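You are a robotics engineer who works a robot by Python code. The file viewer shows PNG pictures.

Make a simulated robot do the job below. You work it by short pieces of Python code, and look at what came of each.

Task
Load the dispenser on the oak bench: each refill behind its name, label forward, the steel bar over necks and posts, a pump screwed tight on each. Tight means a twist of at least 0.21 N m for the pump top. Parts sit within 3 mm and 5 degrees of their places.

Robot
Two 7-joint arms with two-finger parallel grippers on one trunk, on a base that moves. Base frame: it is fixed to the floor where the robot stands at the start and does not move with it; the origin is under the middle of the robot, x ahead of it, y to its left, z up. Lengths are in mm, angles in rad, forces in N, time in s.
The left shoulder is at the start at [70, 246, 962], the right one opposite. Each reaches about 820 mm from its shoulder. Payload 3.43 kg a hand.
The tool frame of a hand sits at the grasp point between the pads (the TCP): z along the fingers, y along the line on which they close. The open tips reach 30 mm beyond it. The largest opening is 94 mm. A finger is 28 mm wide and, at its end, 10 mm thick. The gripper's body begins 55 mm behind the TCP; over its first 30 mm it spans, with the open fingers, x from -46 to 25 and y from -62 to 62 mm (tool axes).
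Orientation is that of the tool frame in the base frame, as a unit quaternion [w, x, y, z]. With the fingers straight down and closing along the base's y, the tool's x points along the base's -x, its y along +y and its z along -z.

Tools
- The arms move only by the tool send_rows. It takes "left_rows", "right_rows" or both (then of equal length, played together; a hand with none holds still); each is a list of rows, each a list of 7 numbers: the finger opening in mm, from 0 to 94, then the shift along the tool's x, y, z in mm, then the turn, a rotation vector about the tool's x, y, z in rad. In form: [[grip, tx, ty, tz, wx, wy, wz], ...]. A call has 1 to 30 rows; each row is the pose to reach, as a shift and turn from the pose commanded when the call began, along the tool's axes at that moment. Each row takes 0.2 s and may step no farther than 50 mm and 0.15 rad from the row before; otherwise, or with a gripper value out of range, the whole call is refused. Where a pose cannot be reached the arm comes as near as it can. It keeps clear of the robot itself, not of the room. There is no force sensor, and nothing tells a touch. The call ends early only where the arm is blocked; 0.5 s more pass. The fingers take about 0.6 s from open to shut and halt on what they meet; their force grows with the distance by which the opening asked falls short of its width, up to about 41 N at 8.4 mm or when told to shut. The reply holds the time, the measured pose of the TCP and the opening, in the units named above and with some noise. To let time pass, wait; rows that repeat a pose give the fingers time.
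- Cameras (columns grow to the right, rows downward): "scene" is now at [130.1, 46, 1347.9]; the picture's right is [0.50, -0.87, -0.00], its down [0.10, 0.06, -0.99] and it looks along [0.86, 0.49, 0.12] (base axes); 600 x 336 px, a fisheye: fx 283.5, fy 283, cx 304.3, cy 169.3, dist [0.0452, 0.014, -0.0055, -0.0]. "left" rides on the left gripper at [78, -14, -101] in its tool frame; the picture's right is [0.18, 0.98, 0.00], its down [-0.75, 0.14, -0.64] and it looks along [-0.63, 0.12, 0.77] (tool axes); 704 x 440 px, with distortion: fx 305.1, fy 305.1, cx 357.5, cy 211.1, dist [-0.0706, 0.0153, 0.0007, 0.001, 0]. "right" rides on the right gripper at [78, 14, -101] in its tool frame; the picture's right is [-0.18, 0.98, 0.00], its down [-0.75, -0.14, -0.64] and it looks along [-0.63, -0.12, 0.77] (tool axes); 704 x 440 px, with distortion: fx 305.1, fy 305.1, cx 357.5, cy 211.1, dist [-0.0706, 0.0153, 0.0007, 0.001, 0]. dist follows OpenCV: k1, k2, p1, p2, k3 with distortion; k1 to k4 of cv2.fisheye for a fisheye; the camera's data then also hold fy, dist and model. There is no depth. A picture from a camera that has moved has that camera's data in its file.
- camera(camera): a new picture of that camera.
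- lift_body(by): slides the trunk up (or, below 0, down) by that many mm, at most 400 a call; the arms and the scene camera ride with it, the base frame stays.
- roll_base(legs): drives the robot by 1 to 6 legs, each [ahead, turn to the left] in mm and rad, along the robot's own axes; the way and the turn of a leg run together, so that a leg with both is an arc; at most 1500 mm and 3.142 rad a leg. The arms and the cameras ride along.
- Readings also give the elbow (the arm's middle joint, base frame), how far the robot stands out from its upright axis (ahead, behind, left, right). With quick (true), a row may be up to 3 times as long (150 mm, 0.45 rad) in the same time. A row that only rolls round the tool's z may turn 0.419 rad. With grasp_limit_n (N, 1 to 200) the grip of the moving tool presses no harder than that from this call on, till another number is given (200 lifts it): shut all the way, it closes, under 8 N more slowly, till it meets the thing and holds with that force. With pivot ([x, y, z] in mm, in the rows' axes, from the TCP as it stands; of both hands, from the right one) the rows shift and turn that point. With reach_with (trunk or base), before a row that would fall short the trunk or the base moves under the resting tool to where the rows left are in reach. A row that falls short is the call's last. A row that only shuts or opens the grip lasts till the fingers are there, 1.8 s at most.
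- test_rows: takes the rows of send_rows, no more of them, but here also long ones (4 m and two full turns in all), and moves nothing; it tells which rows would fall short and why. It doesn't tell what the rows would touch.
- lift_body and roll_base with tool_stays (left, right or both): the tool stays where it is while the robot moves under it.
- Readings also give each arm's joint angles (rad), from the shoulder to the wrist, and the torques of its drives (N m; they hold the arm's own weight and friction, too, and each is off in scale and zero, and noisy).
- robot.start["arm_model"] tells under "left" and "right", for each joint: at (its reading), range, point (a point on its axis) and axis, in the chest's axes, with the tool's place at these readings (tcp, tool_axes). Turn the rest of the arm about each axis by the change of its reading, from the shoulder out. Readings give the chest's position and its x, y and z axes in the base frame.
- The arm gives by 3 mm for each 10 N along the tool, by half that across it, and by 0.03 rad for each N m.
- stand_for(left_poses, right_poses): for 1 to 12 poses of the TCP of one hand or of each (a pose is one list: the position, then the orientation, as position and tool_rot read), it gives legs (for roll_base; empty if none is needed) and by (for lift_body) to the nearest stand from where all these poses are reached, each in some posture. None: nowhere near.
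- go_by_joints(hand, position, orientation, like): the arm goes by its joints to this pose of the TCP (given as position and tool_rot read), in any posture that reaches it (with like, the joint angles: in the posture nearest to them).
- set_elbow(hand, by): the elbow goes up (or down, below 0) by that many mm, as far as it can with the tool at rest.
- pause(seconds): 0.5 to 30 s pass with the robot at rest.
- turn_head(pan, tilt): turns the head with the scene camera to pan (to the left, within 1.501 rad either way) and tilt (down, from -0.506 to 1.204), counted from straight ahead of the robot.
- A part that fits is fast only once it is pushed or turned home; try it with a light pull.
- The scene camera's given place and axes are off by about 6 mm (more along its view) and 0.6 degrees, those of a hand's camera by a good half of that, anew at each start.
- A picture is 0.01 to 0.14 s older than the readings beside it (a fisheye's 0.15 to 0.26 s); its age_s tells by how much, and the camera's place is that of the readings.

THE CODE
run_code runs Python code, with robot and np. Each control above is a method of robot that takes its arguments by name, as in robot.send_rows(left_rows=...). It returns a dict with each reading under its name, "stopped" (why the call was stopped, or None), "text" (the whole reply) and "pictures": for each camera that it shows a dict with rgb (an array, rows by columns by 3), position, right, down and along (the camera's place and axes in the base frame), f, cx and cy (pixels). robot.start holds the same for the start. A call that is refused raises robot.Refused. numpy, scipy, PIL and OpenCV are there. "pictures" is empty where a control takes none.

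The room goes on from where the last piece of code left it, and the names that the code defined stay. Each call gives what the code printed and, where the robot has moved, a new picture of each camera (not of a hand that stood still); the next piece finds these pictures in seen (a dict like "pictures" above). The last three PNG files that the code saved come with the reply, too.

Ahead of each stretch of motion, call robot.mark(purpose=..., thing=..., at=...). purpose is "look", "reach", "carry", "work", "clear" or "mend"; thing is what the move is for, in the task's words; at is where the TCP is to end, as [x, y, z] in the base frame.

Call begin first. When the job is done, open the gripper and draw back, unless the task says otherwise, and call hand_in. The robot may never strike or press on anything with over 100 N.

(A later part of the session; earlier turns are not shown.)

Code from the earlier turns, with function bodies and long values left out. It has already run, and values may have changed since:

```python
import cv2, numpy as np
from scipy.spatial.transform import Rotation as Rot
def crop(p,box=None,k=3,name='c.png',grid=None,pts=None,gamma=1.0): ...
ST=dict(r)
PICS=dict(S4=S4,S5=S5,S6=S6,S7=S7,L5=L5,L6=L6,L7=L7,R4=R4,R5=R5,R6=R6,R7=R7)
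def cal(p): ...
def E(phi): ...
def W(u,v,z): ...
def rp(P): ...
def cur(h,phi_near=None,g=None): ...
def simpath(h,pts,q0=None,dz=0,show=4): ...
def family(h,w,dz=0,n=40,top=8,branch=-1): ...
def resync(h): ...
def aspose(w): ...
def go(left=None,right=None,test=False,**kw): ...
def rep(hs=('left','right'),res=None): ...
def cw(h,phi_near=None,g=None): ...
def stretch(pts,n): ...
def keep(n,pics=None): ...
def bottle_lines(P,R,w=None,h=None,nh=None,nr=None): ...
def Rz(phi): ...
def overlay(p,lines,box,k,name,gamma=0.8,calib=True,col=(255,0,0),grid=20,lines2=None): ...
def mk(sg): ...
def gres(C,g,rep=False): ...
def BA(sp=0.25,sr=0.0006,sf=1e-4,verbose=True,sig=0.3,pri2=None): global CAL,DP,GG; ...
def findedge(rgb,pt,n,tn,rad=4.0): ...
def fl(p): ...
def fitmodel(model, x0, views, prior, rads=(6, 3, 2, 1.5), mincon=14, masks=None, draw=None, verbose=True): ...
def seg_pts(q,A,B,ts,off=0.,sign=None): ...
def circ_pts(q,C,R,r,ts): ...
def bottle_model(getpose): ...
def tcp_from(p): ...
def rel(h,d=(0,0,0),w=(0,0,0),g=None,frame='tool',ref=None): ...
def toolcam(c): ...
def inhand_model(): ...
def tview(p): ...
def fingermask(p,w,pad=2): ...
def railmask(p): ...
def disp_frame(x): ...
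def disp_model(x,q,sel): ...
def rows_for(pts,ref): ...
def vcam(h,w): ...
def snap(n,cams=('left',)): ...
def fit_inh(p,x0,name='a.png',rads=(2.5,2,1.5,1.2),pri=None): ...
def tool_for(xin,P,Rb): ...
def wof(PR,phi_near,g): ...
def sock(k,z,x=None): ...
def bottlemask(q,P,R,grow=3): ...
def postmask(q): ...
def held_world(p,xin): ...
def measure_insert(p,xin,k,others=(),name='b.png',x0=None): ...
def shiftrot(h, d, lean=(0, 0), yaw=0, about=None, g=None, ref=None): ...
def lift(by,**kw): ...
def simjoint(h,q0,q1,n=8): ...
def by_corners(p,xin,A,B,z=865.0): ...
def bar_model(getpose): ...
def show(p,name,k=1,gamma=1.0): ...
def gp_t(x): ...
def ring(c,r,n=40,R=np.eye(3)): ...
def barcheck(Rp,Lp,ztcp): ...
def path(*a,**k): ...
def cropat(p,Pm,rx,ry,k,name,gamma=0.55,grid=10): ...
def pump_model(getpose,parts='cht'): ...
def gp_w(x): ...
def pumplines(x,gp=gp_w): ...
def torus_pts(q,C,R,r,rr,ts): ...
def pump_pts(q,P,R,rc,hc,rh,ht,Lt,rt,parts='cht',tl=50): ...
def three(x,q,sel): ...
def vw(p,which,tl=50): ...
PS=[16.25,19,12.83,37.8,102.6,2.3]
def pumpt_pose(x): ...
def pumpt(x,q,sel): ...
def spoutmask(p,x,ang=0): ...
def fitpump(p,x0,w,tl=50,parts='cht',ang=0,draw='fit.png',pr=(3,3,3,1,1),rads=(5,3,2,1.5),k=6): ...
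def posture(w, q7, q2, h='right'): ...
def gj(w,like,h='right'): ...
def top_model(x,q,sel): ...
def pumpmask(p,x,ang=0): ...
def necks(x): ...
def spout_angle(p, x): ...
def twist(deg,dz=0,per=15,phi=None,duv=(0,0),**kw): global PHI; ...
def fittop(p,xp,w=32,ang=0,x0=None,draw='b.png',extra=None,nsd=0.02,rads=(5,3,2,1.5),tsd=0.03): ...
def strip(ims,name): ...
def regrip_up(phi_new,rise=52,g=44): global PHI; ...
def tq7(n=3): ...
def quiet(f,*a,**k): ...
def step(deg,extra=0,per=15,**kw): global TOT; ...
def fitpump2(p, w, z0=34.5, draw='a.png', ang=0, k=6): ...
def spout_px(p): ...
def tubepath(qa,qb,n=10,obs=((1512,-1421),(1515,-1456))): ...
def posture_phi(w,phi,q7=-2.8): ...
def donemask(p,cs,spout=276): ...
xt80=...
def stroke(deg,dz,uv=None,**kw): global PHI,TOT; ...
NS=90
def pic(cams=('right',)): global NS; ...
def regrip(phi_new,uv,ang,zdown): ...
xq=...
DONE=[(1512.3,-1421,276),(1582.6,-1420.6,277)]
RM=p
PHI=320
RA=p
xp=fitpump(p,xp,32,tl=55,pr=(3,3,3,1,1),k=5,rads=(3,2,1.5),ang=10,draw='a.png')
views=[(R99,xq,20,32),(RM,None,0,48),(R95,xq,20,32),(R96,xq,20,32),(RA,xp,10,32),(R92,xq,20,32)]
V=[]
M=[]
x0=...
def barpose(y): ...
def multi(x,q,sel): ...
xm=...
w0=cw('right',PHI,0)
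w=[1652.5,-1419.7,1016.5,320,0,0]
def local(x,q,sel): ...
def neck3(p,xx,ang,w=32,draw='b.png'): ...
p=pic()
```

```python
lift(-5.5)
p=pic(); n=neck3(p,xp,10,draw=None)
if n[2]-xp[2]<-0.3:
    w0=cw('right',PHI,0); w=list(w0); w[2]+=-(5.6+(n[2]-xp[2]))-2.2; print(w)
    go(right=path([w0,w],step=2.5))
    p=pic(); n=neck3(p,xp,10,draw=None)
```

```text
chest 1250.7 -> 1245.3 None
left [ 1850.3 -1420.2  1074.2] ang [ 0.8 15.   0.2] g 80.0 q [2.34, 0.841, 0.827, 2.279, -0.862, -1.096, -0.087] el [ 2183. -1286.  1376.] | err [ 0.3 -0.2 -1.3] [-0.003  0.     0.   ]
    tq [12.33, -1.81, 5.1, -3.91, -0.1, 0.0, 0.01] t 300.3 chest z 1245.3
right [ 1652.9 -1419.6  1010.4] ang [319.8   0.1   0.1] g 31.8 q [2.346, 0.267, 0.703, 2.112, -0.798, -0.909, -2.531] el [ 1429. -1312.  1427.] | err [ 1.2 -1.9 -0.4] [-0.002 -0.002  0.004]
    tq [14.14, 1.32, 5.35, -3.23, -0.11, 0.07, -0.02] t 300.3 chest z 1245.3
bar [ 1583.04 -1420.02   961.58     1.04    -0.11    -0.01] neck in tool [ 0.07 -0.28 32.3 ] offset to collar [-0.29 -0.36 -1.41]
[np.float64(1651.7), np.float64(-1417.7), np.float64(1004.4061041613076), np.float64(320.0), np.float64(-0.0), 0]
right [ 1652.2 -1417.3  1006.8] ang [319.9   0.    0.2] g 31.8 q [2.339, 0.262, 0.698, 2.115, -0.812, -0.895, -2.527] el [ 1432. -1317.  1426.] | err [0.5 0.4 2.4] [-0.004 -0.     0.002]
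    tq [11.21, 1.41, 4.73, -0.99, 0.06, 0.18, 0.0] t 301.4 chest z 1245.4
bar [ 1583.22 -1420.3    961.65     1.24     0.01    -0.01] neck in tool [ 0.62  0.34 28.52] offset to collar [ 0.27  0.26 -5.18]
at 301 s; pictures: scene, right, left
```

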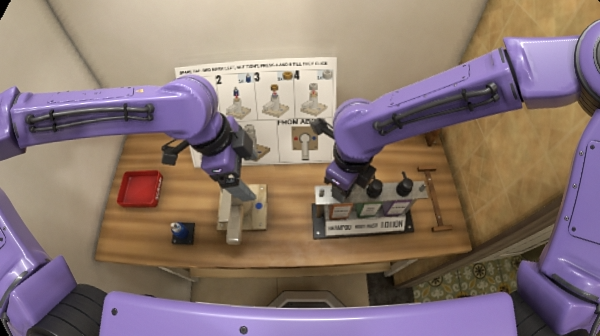

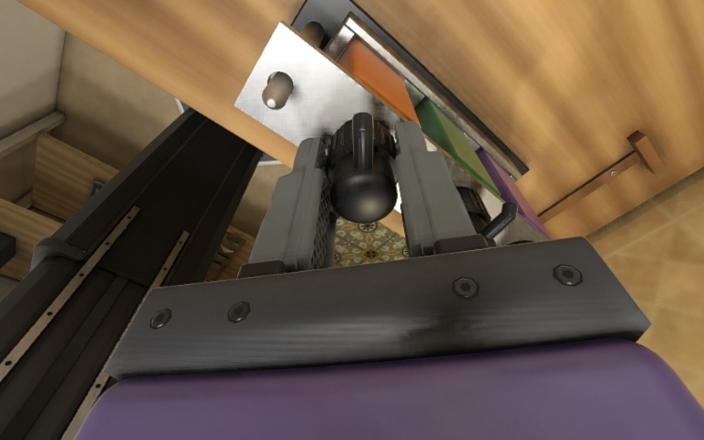

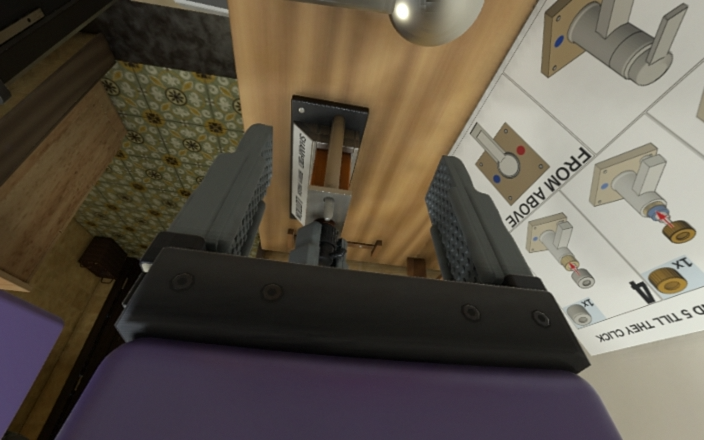

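```python
UV3=(1652.4,-1418.5)
w0=cw('right',PHI,0)
t=go(right=[[*UV3,w0[2]-3*i/24,PHI-15*i,0,0] for i in range(1,25)],test=True)
if 'every row' in t['text']:
    robot.mark(purpose='work',thing='pump',at=list(W(*UV3,1001.5)))
    TOT=0
    r=stroke(360,-2.9,uv=UV3,grasp_limit_n=16)
    p=pic(('right','left')); xq=fitpump2(p,32,z0=33.6,ang=10); n=neck3(p,xq,10,draw=None)
```

```text
every row is in reach
right [ 1652.3 -1418.6  1004. ] ang [320.2   0.2  -0. ] g 31.9 q [2.656, -0.281, 0.414, 2.105, 0.223, -0.564, 2.801] el [ 1580. -1253.  1474.] | err [-0.1 -0.1  2.5] [ 0.    -0.004 -0.004]
    tq [10.53, 4.74, -0.28, -2.97, -0.01, 0.36, 0.1] t 307.1 chest z 1245.7
fit [ 0.748  0.096 33.211  0.006 -0.012] sd [0.203 0.086 0.264 0.098 0.102] n 42 med 0.17745771027269663
bar [ 1583.27 -1420.15   962.83     0.85     0.       0.03] neck in tool [ 0.24  0.14 25.31] offset to collar [-0.51  0.04 -7.9 ]
at 307 s; pictures: scene, right, a.png
```

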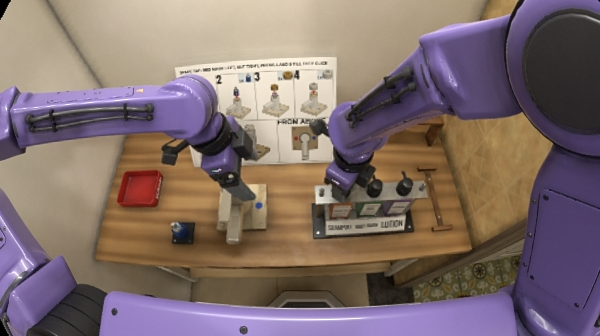

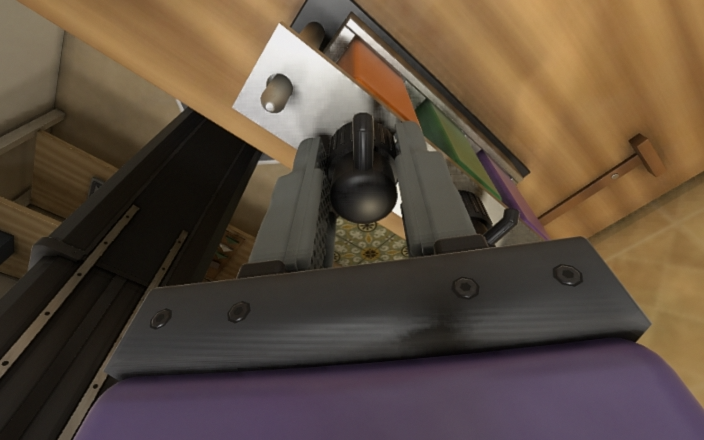

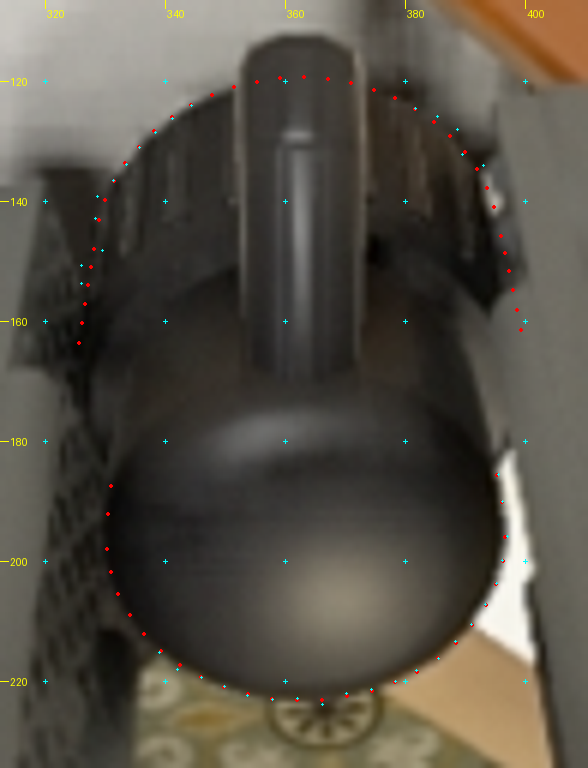

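```python
top=[*UV3,1056]; d,qb,ph,el=posture_phi(top,331); print(d,qb,el)
qa=quiet(simpath,'right',path([cw('right',PHI,44),[*top,PHI,0,44]],step=20))
simjoint('right',qa,qb,6)
assert el[0]>1380 and d<1.5
xq=regrip(331,UV3,21,1004.6)
```

```text
0.07528657902020086 [ 2.387  0.38   0.797  2.124 -0.716 -1.088 -2.7  ] [ 1401. -1298.  1433.]
[ 1652. -1418.  1056.] [320.  -0.   0.] tip z 1026 el [ 1566. -1218.  1501.] wrist [ 1652. -1419.  1246.]
[ 1658. -1402.  1051.] [23. -1. -4.] tip z 1018 el [ 1539. -1236.  1498.] wrist [ 1659. -1415.  1241.]
[ 1661. -1392.  1049.] [87. -6. -1.] tip z 1017 el [ 1512. -1253.  1491.] wrist [ 1663. -1413.  1238.]
[ 1661. -1389.  1049.] [149.  -4.   6.] tip z 1014 el [ 1484. -1268.  1481.] wrist [ 1665. -1412.  1238.]
[ 1660. -1392.  1051.] [211.   2.   6.] tip z 1016 el [ 1456. -1281.  1468.] wrist [ 1664. -1413.  1240.]
[ 1657. -1402.  1053.] [272.   4.   1.] tip z 1022 el [ 1428. -1291.  1452.] wrist [ 1660. -1415.  1243.]
[ 1652. -1418.  1056.] [331.  -0.   0.] tip z 1026 el [ 1401. -1298.  1433.] wrist [ 1652. -1418.  1246.]
right [ 1653.7 -1421.2  1054.3] ang [320.1   0.2  -0. ] g 43.7 q [2.8, -0.23, 0.442, 2.114, 0.274, -0.726, 2.843] el [ 1571. -1219.  1497.] | err [ 1.3 -2.7 -1.7] [ 0.    -0.004 -0.002]
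    tq [10.96, 6.01, -0.58, -4.32, 0.01, -0.01, 0.13] t 308.7 chest z 1245.4
[ 2.4   0.37  0.79  2.13 -0.71 -1.08 -2.7 ] [ 1402. -1299.  1436.]
right [ 1652.4 -1418.6  1057. ] ang [331.1  -0.    0. ] g 43.7 q [2.402, 0.372, 0.791, 2.126, -0.702, -1.079, -2.709] el [ 1402. -1297.  1436.] | err [ 0.  -0.1  1. ] [ 0.     0.    -0.001]
    tq [13.59, 2.14, 5.71, -3.26, -0.14, 0.08, 0.02] t 314.7 chest z 1243.3
right [ 1651.5 -1417.4  1003.9] ang [331.2   0.1   0.1] g 42.4 q [2.3, 0.305, 0.73, 2.114, -0.852, -0.944, -2.681] el [ 1420. -1321.  1415.] | err [-0.9  1.1 -0.7] [-0.002 -0.002 -0.003]
    tq [13.11, 1.96, 5.51, -2.92, -0.15, 0.04, -0.01] t 316.2 chest z 1243.3
fit [ 1.519  0.092 33.956 -0.034 -0.055] sd [0.13  0.061 0.193 0.105 0.153] n 59 med 0.1372252314940583
at 316 s; pictures: scene, right, a.png
```

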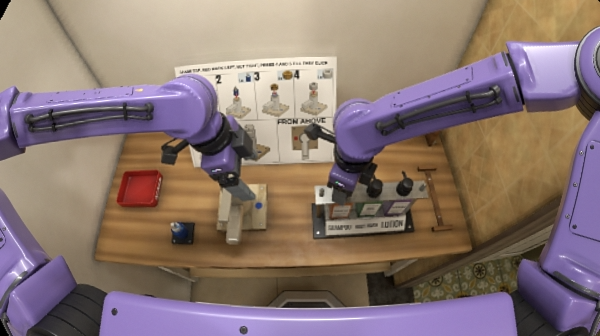

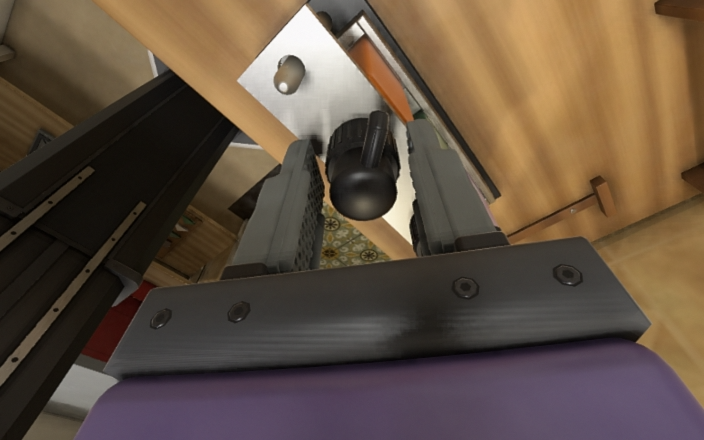

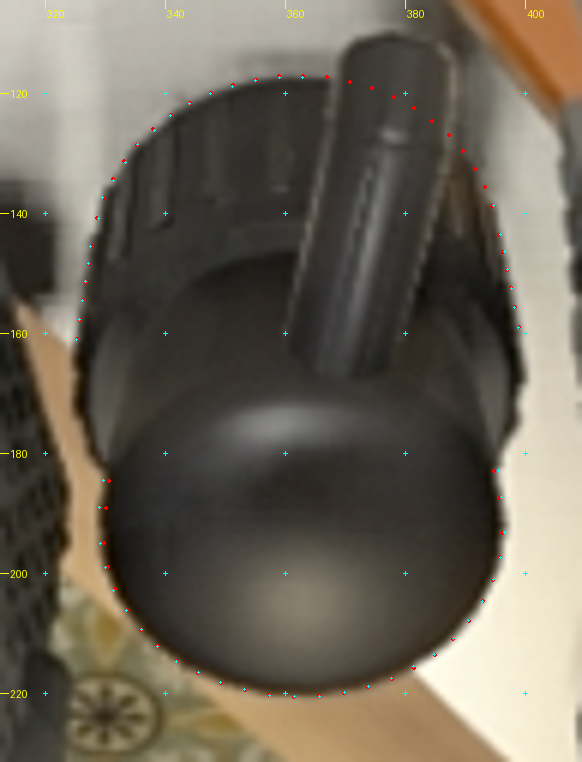

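```python
def centre(xq,ang,lim=1.1):
    for i in range(2):
        if abs(xq[0])<lim: break
        w=cw('right',PHI,41); e=rp(E(PHI)); k=0.7*xq[0]; w[0]+=k*e[0]; w[1]+=k*e[1]
        go(right=[w]); xq=fitpump2(pic(),41,ang=ang)
    return xq
xq=centre(xq,23)
assert abs(xq[0])<1.3
robot.mark(purpose='work',thing='pump',at=list(W(*UV3,1001.5)))
go(right=[cw('right',PHI,0)],grasp_limit_n=16)
r=stroke(360,-3.2,uv=UV3)
p=pic(); xq=fitpump2(p,32,z0=33.9,ang=23,draw='b.png'); n=neck3(p,xq,23,draw=None)
if not r['stopped'] and ST['right_joint torques'][6]<0.24:
    xq=regrip(331,(UV3[0]+0.4,UV3[1]-0.3),23,1001.8)
```

```text
right [ 1652.2 -1417.1  1004.7] ang [331.2  -0.    0. ] g 41.0 q [2.297, 0.3, 0.73, 2.11, -0.853, -0.942, -2.679] el [ 1422. -1321.  1416.] | err [-1.1  2.   0.1] [ 0.     0.    -0.003]
    tq [14.32, 1.66, 6.02, -2.73, -0.06, -0.02, 0.08] t 317.2 chest z 1243.3
fit [ 0.233  0.298 33.01  -0.033 -0.042] sd [0.134 0.061 0.19  0.105 0.128] n 58 med 0.169211650324616
right [ 1652.3 -1417.3  1004.8] ang [331.2   0.1   0.1] g 31.9 q [2.297, 0.3, 0.73, 2.11, -0.853, -0.942, -2.681] el [ 1420. -1321.  1418.] | err [-1.   1.7  0.2] [-0.002 -0.002 -0.003]
    tq [13.68, 2.24, 5.27, -3.04, -0.08, 0.08, 0.05] t 318.2 chest z 1243.3
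right [ 1653.1 -1418.3   999.2] ang [331.3   0.1  -0.1] g 31.9 q [2.648, -0.269, 0.421, 2.11, 0.185, -0.552, 2.635] el [ 1578. -1258.  1471.] | err [ 0.7  0.2 -2.2] [ 0.002 -0.002 -0.005]
    tq [13.95, 6.34, 0.4, -4.02, 0.05, -0.11, 0.1] t 324.6 chest z 1243.6
fit [-0.031  0.079 33.278 -0.01  -0.009] sd [0.145 0.085 0.203 0.099 0.101] n 41 med 0.13505069647547538
bar [ 1584.3  -1420.53   962.34     0.74    -0.       0.05] neck in tool [-0.29 -0.27 22.4 ] offset to collar [ -0.26  -0.35 -10.88]
right [ 1654.1 -1419.1  1050.3] ang [331.3   0.1  -0.1] g 43.8 q [2.787, -0.215, 0.449, 2.121, 0.237, -0.709, 2.672] el [ 1563. -1223.  1497.] | err [ 1.7 -0.6 -0.9] [ 0.002 -0.002 -0.005]
    tq [10.49, 5.47, -0.59, -4.82, -0.07, 0.14, 0.0] t 327.1 chest z 1243.7
[ 2.38  0.37  0.8   2.12 -0.72 -1.08 -2.7 ] [ 1402. -1300.  1431.]
right [ 1653.  -1420.   1051.7] ang [331.1   0.    0.1] g 43.8 q [2.386, 0.37, 0.792, 2.126, -0.726, -1.073, -2.695] el [ 1402. -1300.  1434.] | err [ 0.6 -1.5  0.5] [-0.002 -0.    -0.001]
    tq [13.07, 1.94, 5.9, -2.43, -0.13, 0.05, -0.01] t 332.7 chest z 1244.5
right [ 1652.7 -1417.2  1002.3] ang [330.9  -0.    0. ] g 41.4 q [2.288, 0.305, 0.733, 2.112, -0.871, -0.944, -2.665] el [ 1419. -1320.  1411.] | err [-0.1  1.6  0.5] [0.    0.    0.001]
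    tq [13.51, 1.19, 5.24, -2.47, -0.13, 0.07, 0.15] t 334.1 chest z 1244.5
fit [ 0.38   0.821 34.331 -0.027 -0.066] sd [0.137 0.062 0.206 0.1   0.183] n 58 med 0.14073907971920577
at 334 s; pictures: scene, b.png, a.png
```

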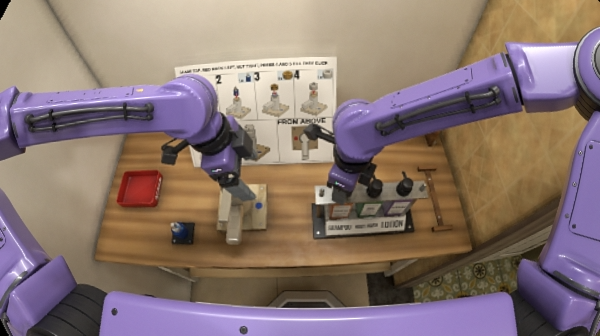

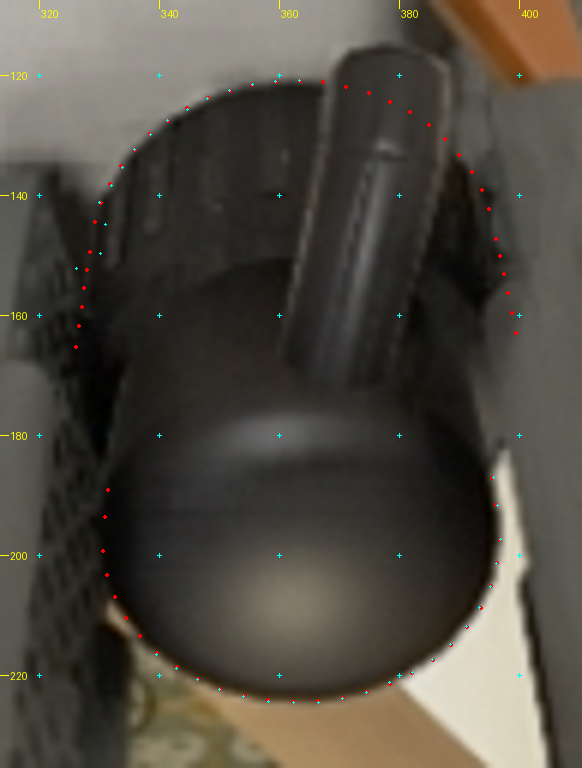

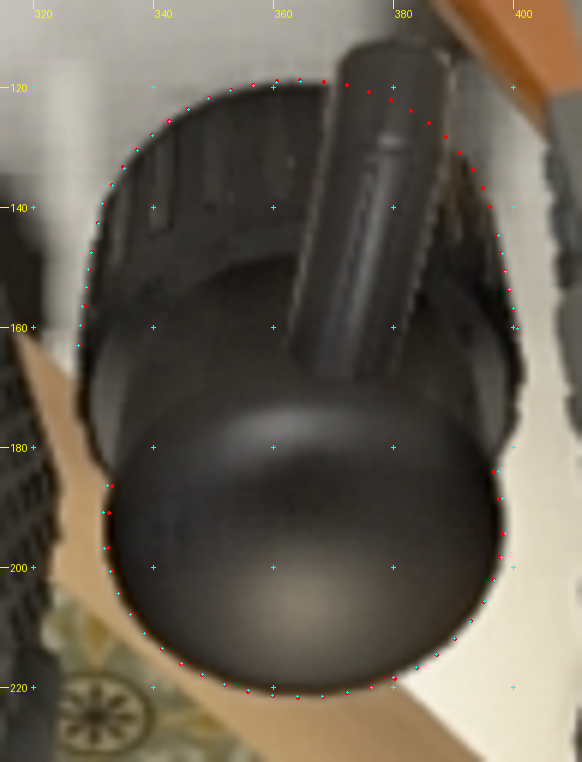

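```python
robot.mark(purpose='work',thing='pump',at=list(W(*UV3,998.5)))
go(right=[cw('right',PHI,0)],grasp_limit_n=16)
r=stroke(350,-3.3,uv=(1652.6,-1418.7))
ims=[crop(pic(),(345,105,405,185),4,'t.png',gamma=0.55,grid=10)]
t=ST['right_joint torques'][6]; st=r['stopped']
if t<0.24 and not st:
    t,st=step(14,per=7,grasp_limit_n=200)
    ims.append(crop(pic(),(345,105,405,185),4,'t.png',gamma=0.55,grid=10))
    while t<0.47 and not st and ST['right_joint angles'][6]<2.9:
        t,st=step(4)
        ims.append(crop(pic(),(345,105,405,185),4,'t.png',gamma=0.55,grid=10))
strip(ims,'strip4.png')
```

```text
right [ 1652.5 -1417.6  1002.2] ang [330.9   0.    0.1] g 32.0 q [2.288, 0.305, 0.731, 2.112, -0.871, -0.942, -2.665] el [ 1419. -1320.  1411.] | err [-0.3  1.2  0.4] [-0.002 -0.     0.001]
    tq [13.58, 2.21, 5.44, -1.42, 0.1, 0.17, 0.13] t 335.0 chest z 1244.5
right [ 1651.6 -1420.    998.7] ang [341.1  -0.   -0.1] g 31.8 q [2.634, -0.264, 0.417, 2.103, 0.168, -0.55, 2.471] el [ 1578. -1258.  1474.] | err [-1.  -1.3  0.2] [ 0.002  0.    -0.001]
    tq [13.29, 5.5, -0.47, -5.56, -0.1, 0.34, 0.16] t 340.6 chest z 1244.8
tot 1084 phi -33.0 err [-0.9 -0.9  0.2] z 998.6 lag -0.02 g 31.5 q2 -0.283 q7 2.681 tq1 11.43 tq7 0.08 
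tot 1088 phi -37.0 err [-1.  -0.9  0.1] z 998.5 lag -0.45 g 31.5 q2 -0.276 q7 2.758 tq1 11.86 tq7 0.18 
tot 1092 phi -41.0 err [-0.9 -1.   0.2] z 998.5 lag -0.44 g 31.5 q2 -0.271 q7 2.833 tq1 12.39 tq7 0.36 
tot 1096 phi -45.0 err [-0.9 -1.1  0.2] z 998.5 lag -1.00 g 31.5 q2 -0.271 q7 2.897 tq1 11.62 tq7 0.58
at 344 s; pictures: scene, right, t.png, strip4.png
```

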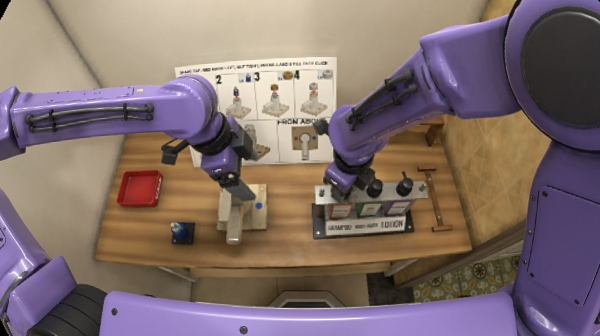

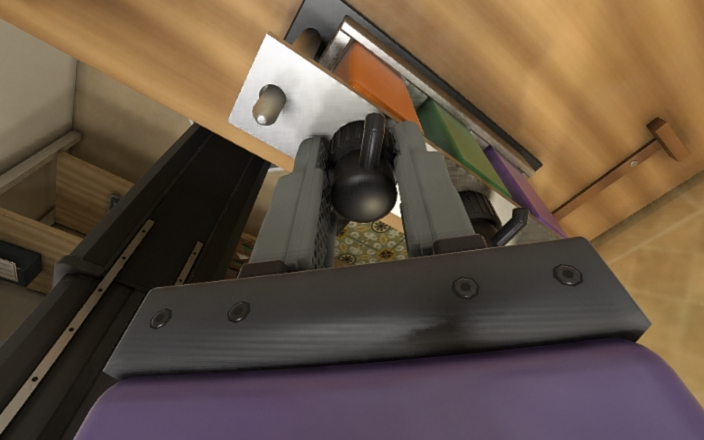

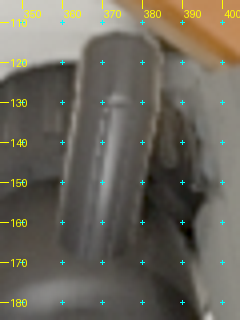

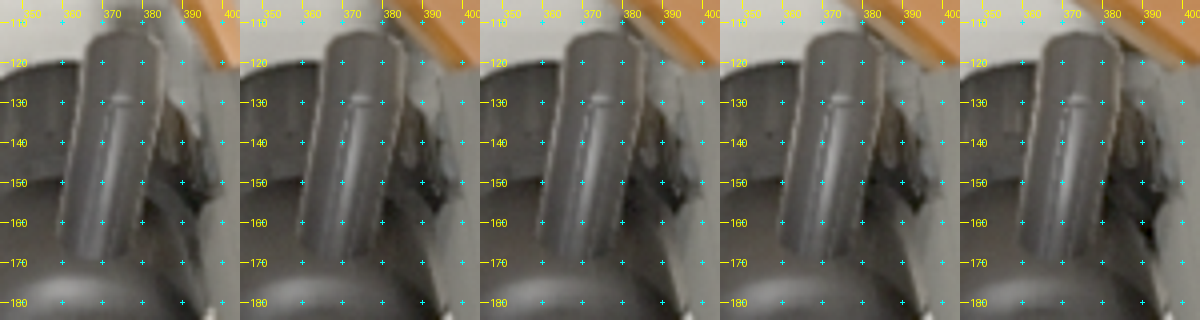

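```python
w0=cw('right',PHI,44); o=list(map(float,w0)); o[3]+=1
end=[1650,-1412,1140,PHI+18,0,84]
robot.mark(purpose='clear',thing='pump',at=list(W(*end[:3])))
rows=[o,o]+path([o,[o[0],o[1],1048,PHI+2,0,46],end],step=30)
print(np.round(rows))
r=go(right=rows); PHI=end[3]
p=pic(('right','left','scene')); RF=p; LF=PICS['L%d'%NS]; SF=PICS['S%d'%NS]
crop(RF,(260,0,540,220),5,'a.png',gamma=0.75)
crop(LF,(270,90,390,280),6,'b.png',gamma=0.75)
crop(SF,(295,155,440,250),9,'c.png',gamma=0.8);
```

```text
[[ 1653. -1419.   998.   -44.    -0.    44.]
 [ 1653. -1419.   998.   -44.    -0.    44.]
 [ 1653. -1419.  1013.   -44.     0.    44.]
 [ 1653. -1419.  1041.   -43.     0.    46.]
 [ 1652. -1418.  1069.   -41.     0.    50.]
 [ 1652. -1416.  1097.   -37.     0.    60.]
 [ 1651. -1414.  1125.   -31.     0.    75.]
 [ 1650. -1412.  1140.   -27.     0.    84.]]
right [ 1651.2 -1413.3  1141.3] ang [332.9  -0.1   0. ] g 84.0 q [2.964, -0.024, 0.515, 2.108, 0.182, -1.012, 2.848] el [ 1511. -1176.  1526.] | err [ 1.2 -1.3  1.3] [-0.     0.002  0.002]
    tq [9.64, 4.75, 0.55, -6.04, -0.13, -0.02, 0.05] t 346.0 chest z 1244.7
at 346 s; pictures: scene, right, a.png, b.png, c.png
```

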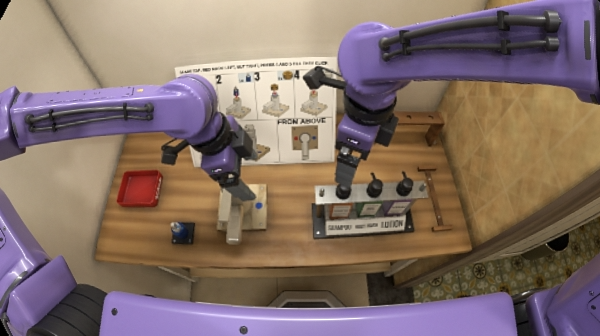

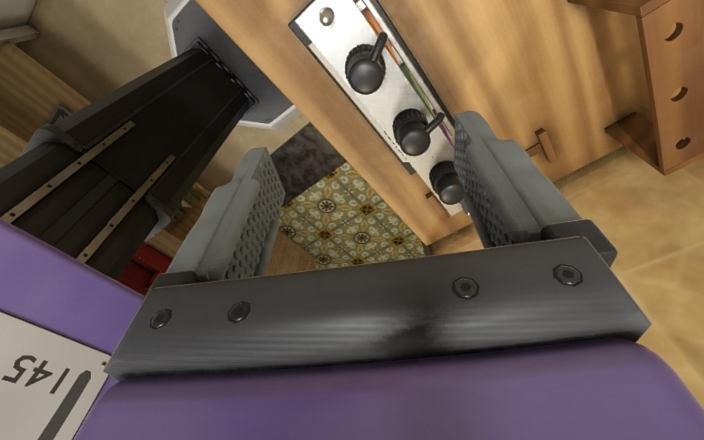

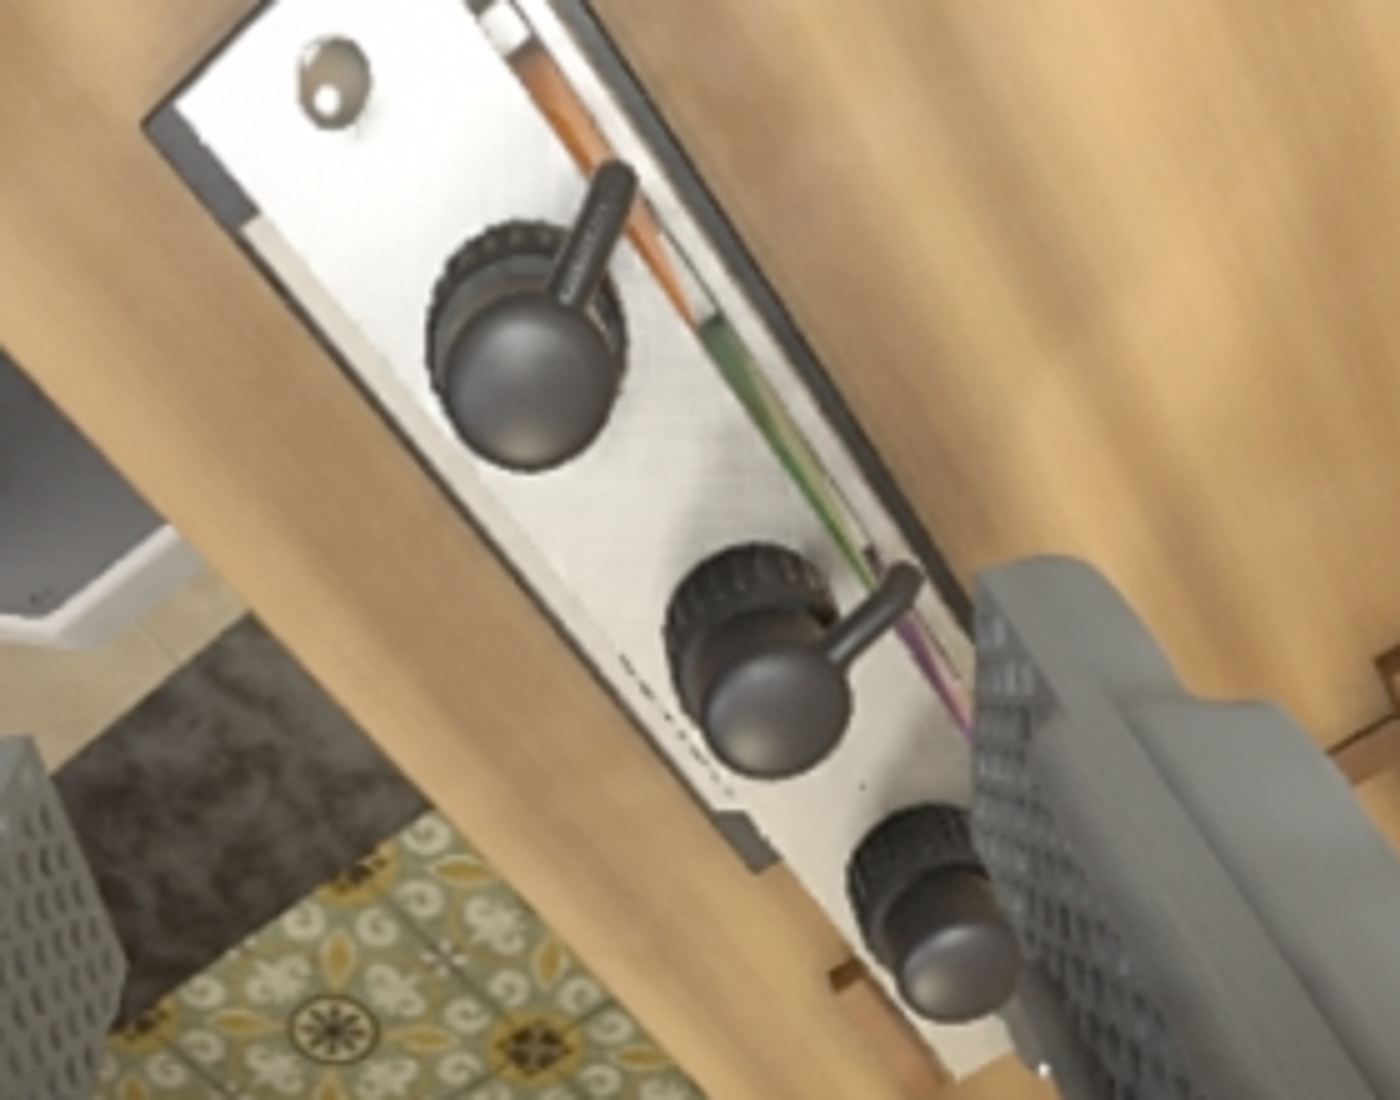

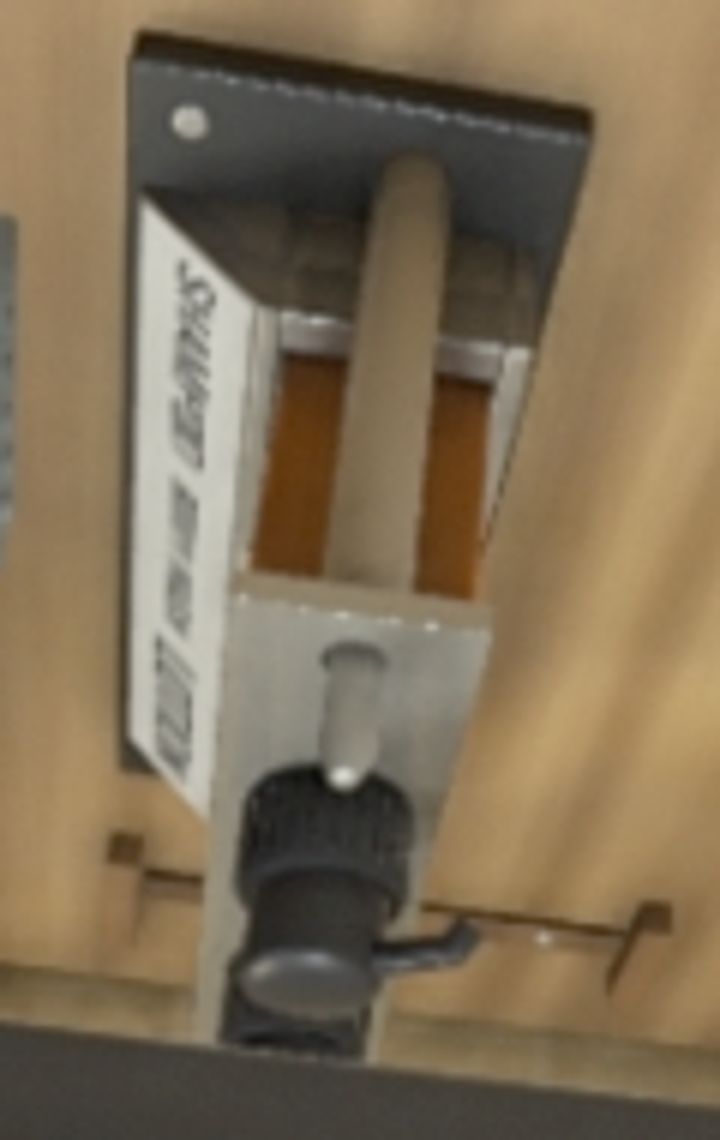

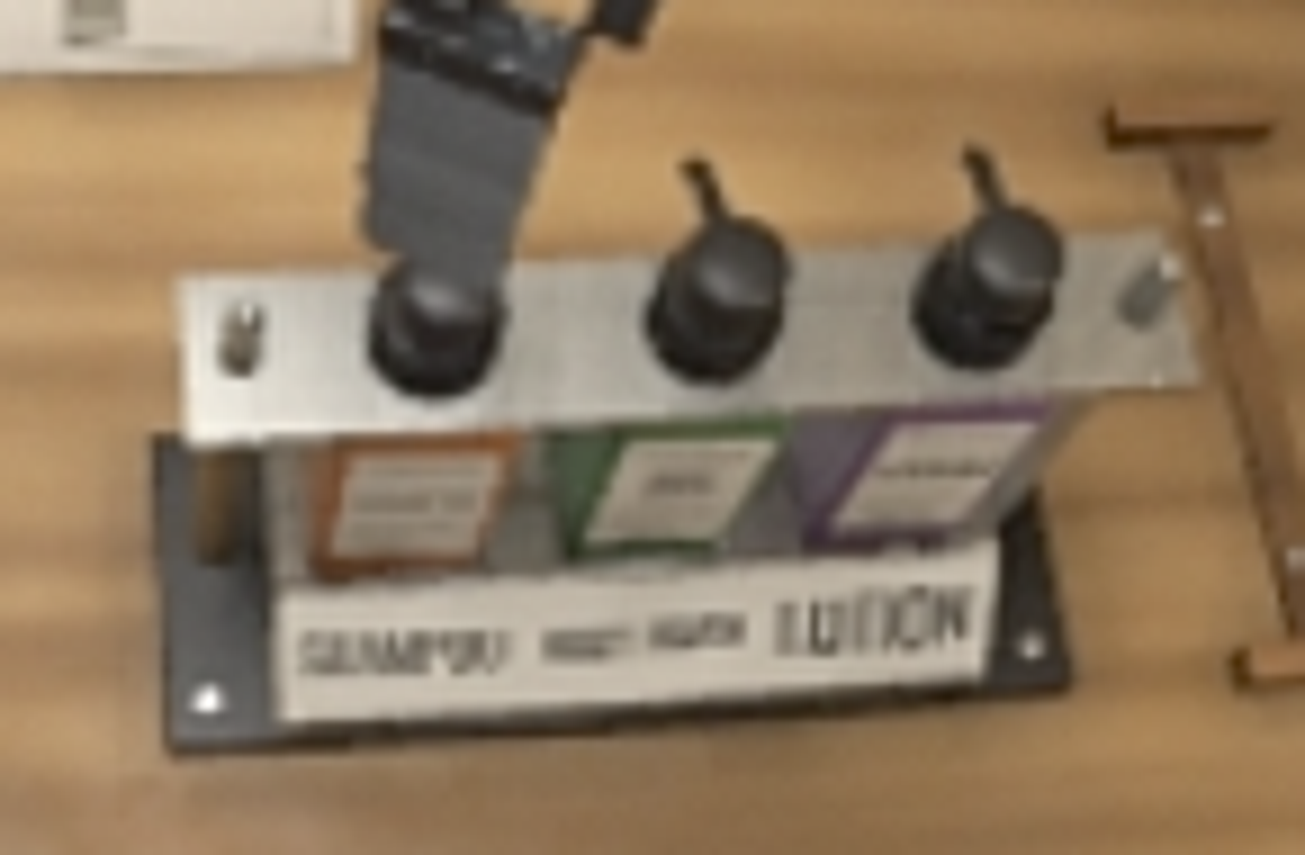

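```python
DONE=[(1512.3,-1421,276),(1582.6,-1420.6,277),(1652.7,-1418.8,295)]
def baronly(x,q,sel):
    P,R=barpose(x); out=[]; w,L=44.0,259.42
    for s_ in(-1,1):
        out.append(seg_pts(q,P+R@[-L/2,s_*w/2,0],P+R@[L/2,s_*w/2,0],np.linspace(.03,.97,70)))
        out.append(seg_pts(q,P+R@[s_*L/2,-w/2,0],P+R@[s_*L/2,w/2,0],np.linspace(.1,.9,14)))
    return np.concatenate([o[0] for o in out]),np.concatenate([o[1] for o in out]),1
y=fitmodel(baronly,[1583,-1420.2,962.4,0.9,0,0],[cal(RF),cal(LF),cal(SF)],[3,3,3,.5,.5,.5],rads=(3,2,1.5),masks=[fingermask(RF,84)|railmask(RF)|donemask(RF,DONE),railmask(LF)|donemask(LF,DONE),donemask(SF,DONE)])
def three2(x,q,sel):
    o=[pump_pts(q,W(*x[3*i:3*i+3]),Rz(0),*PS,parts='ch') for i in q['which']]
    return np.concatenate([a[0] for a in o]),np.concatenate([a[1] for a in o]),1
z=fitmodel(three2,[1512.5,-1421,964.5,1582.6,-1420.5,964.5,1652.7,-1419,964.5],[vw(RF,[0,1,2]),vw(LF,[2]),vw(SF,[0,1])],[2,2,2]*3,rads=(3,2,1.5),mincon=8,masks=[fingermask(RF,84),railmask(LF),None],draw=[('a.png',4),(None,0),(None,0)],verbose=False)
print(z.reshape(3,3)); print([np.round(rp(sock(k,0))[:2],1) for k in(-1,0,1)])
crop(PICS['R%d'%(NS-1)],(320,25,440,145),9,'b.png',gamma=0.8,grid=10)
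strip([crop(S8,(90,40,490,280),2,'t.png'),crop(SF,(90,40,490,280),2,'t.png')],'c.png')
```

```text
fit [ 1583.877 -1419.118   964.219     0.827    -0.108     0.401] sd [0.122 0.054 0.215 0.042 0.38  0.111] n 312 med 0.19017577338217717
[[ 1513.954 -1420.206   964.074]
 [ 1584.037 -1419.773   964.644]
 [ 1653.266 -1418.706   964.454]]
[array([ 1512.2, -1421.3]), array([ 1582.2, -1420.4]), array([ 1652.2, -1419.5])]
at 346 s; pictures: b.png, t.png, c.png
```

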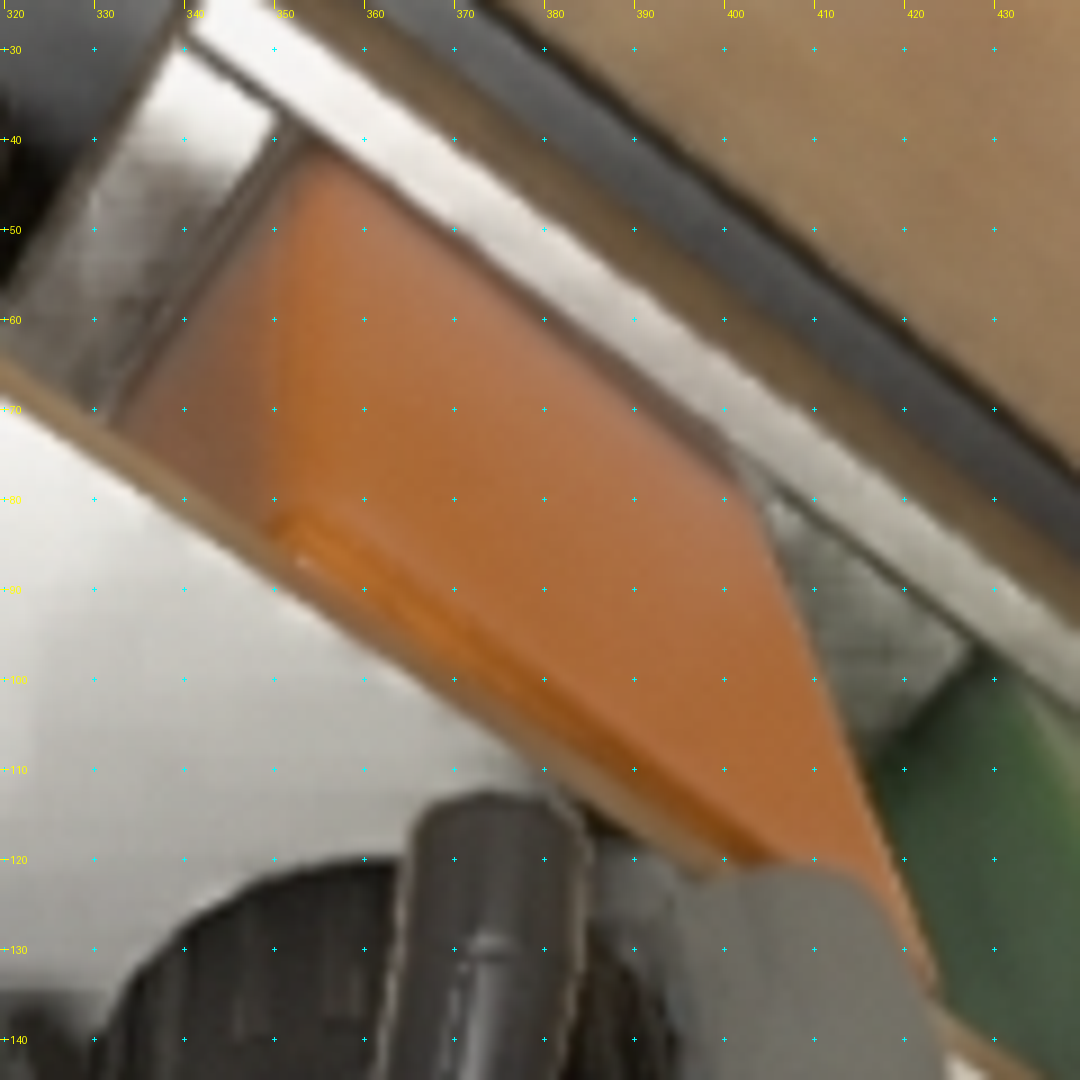

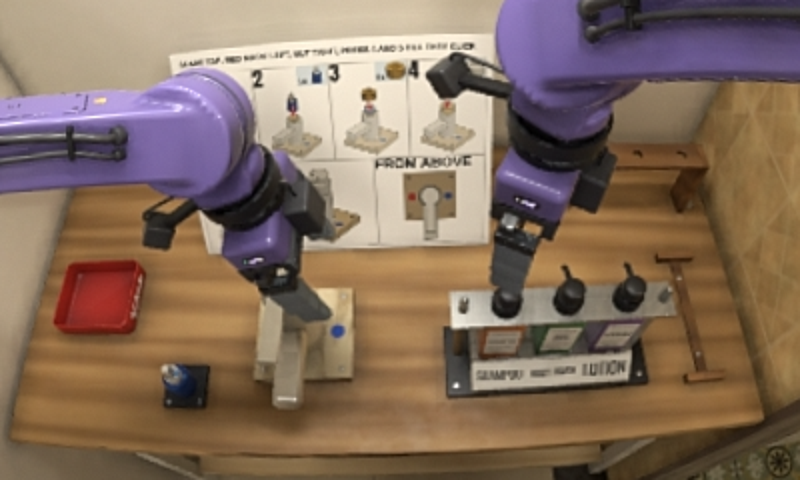

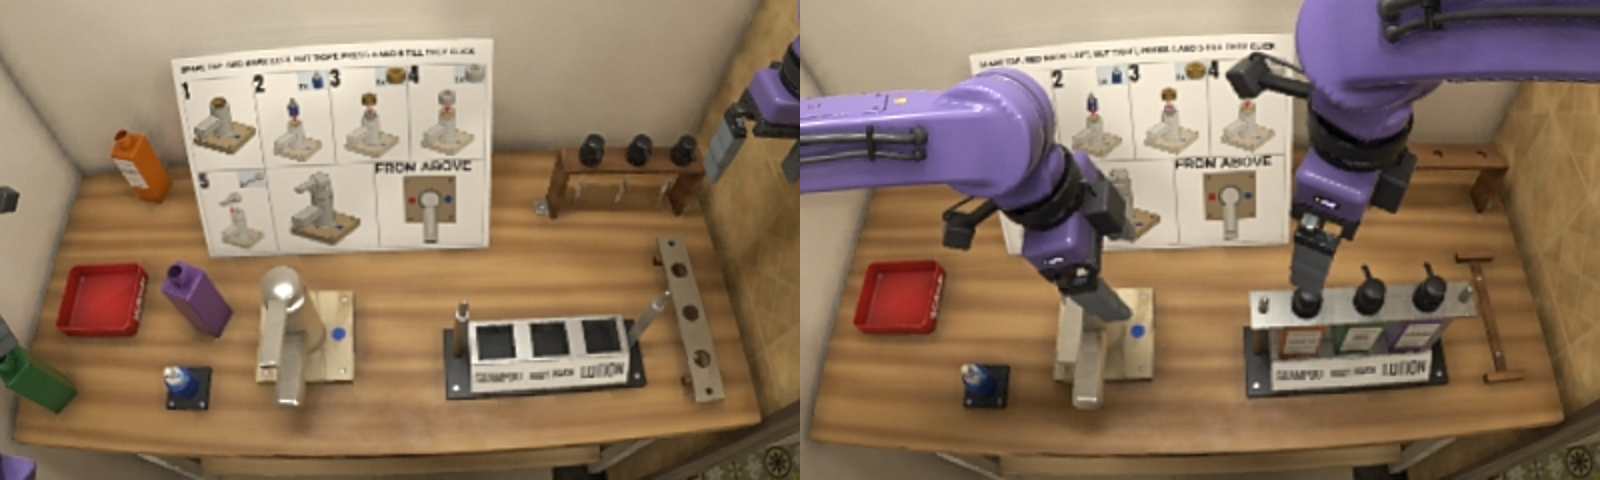

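Request:
hand_in()

```text
Handed in.
```

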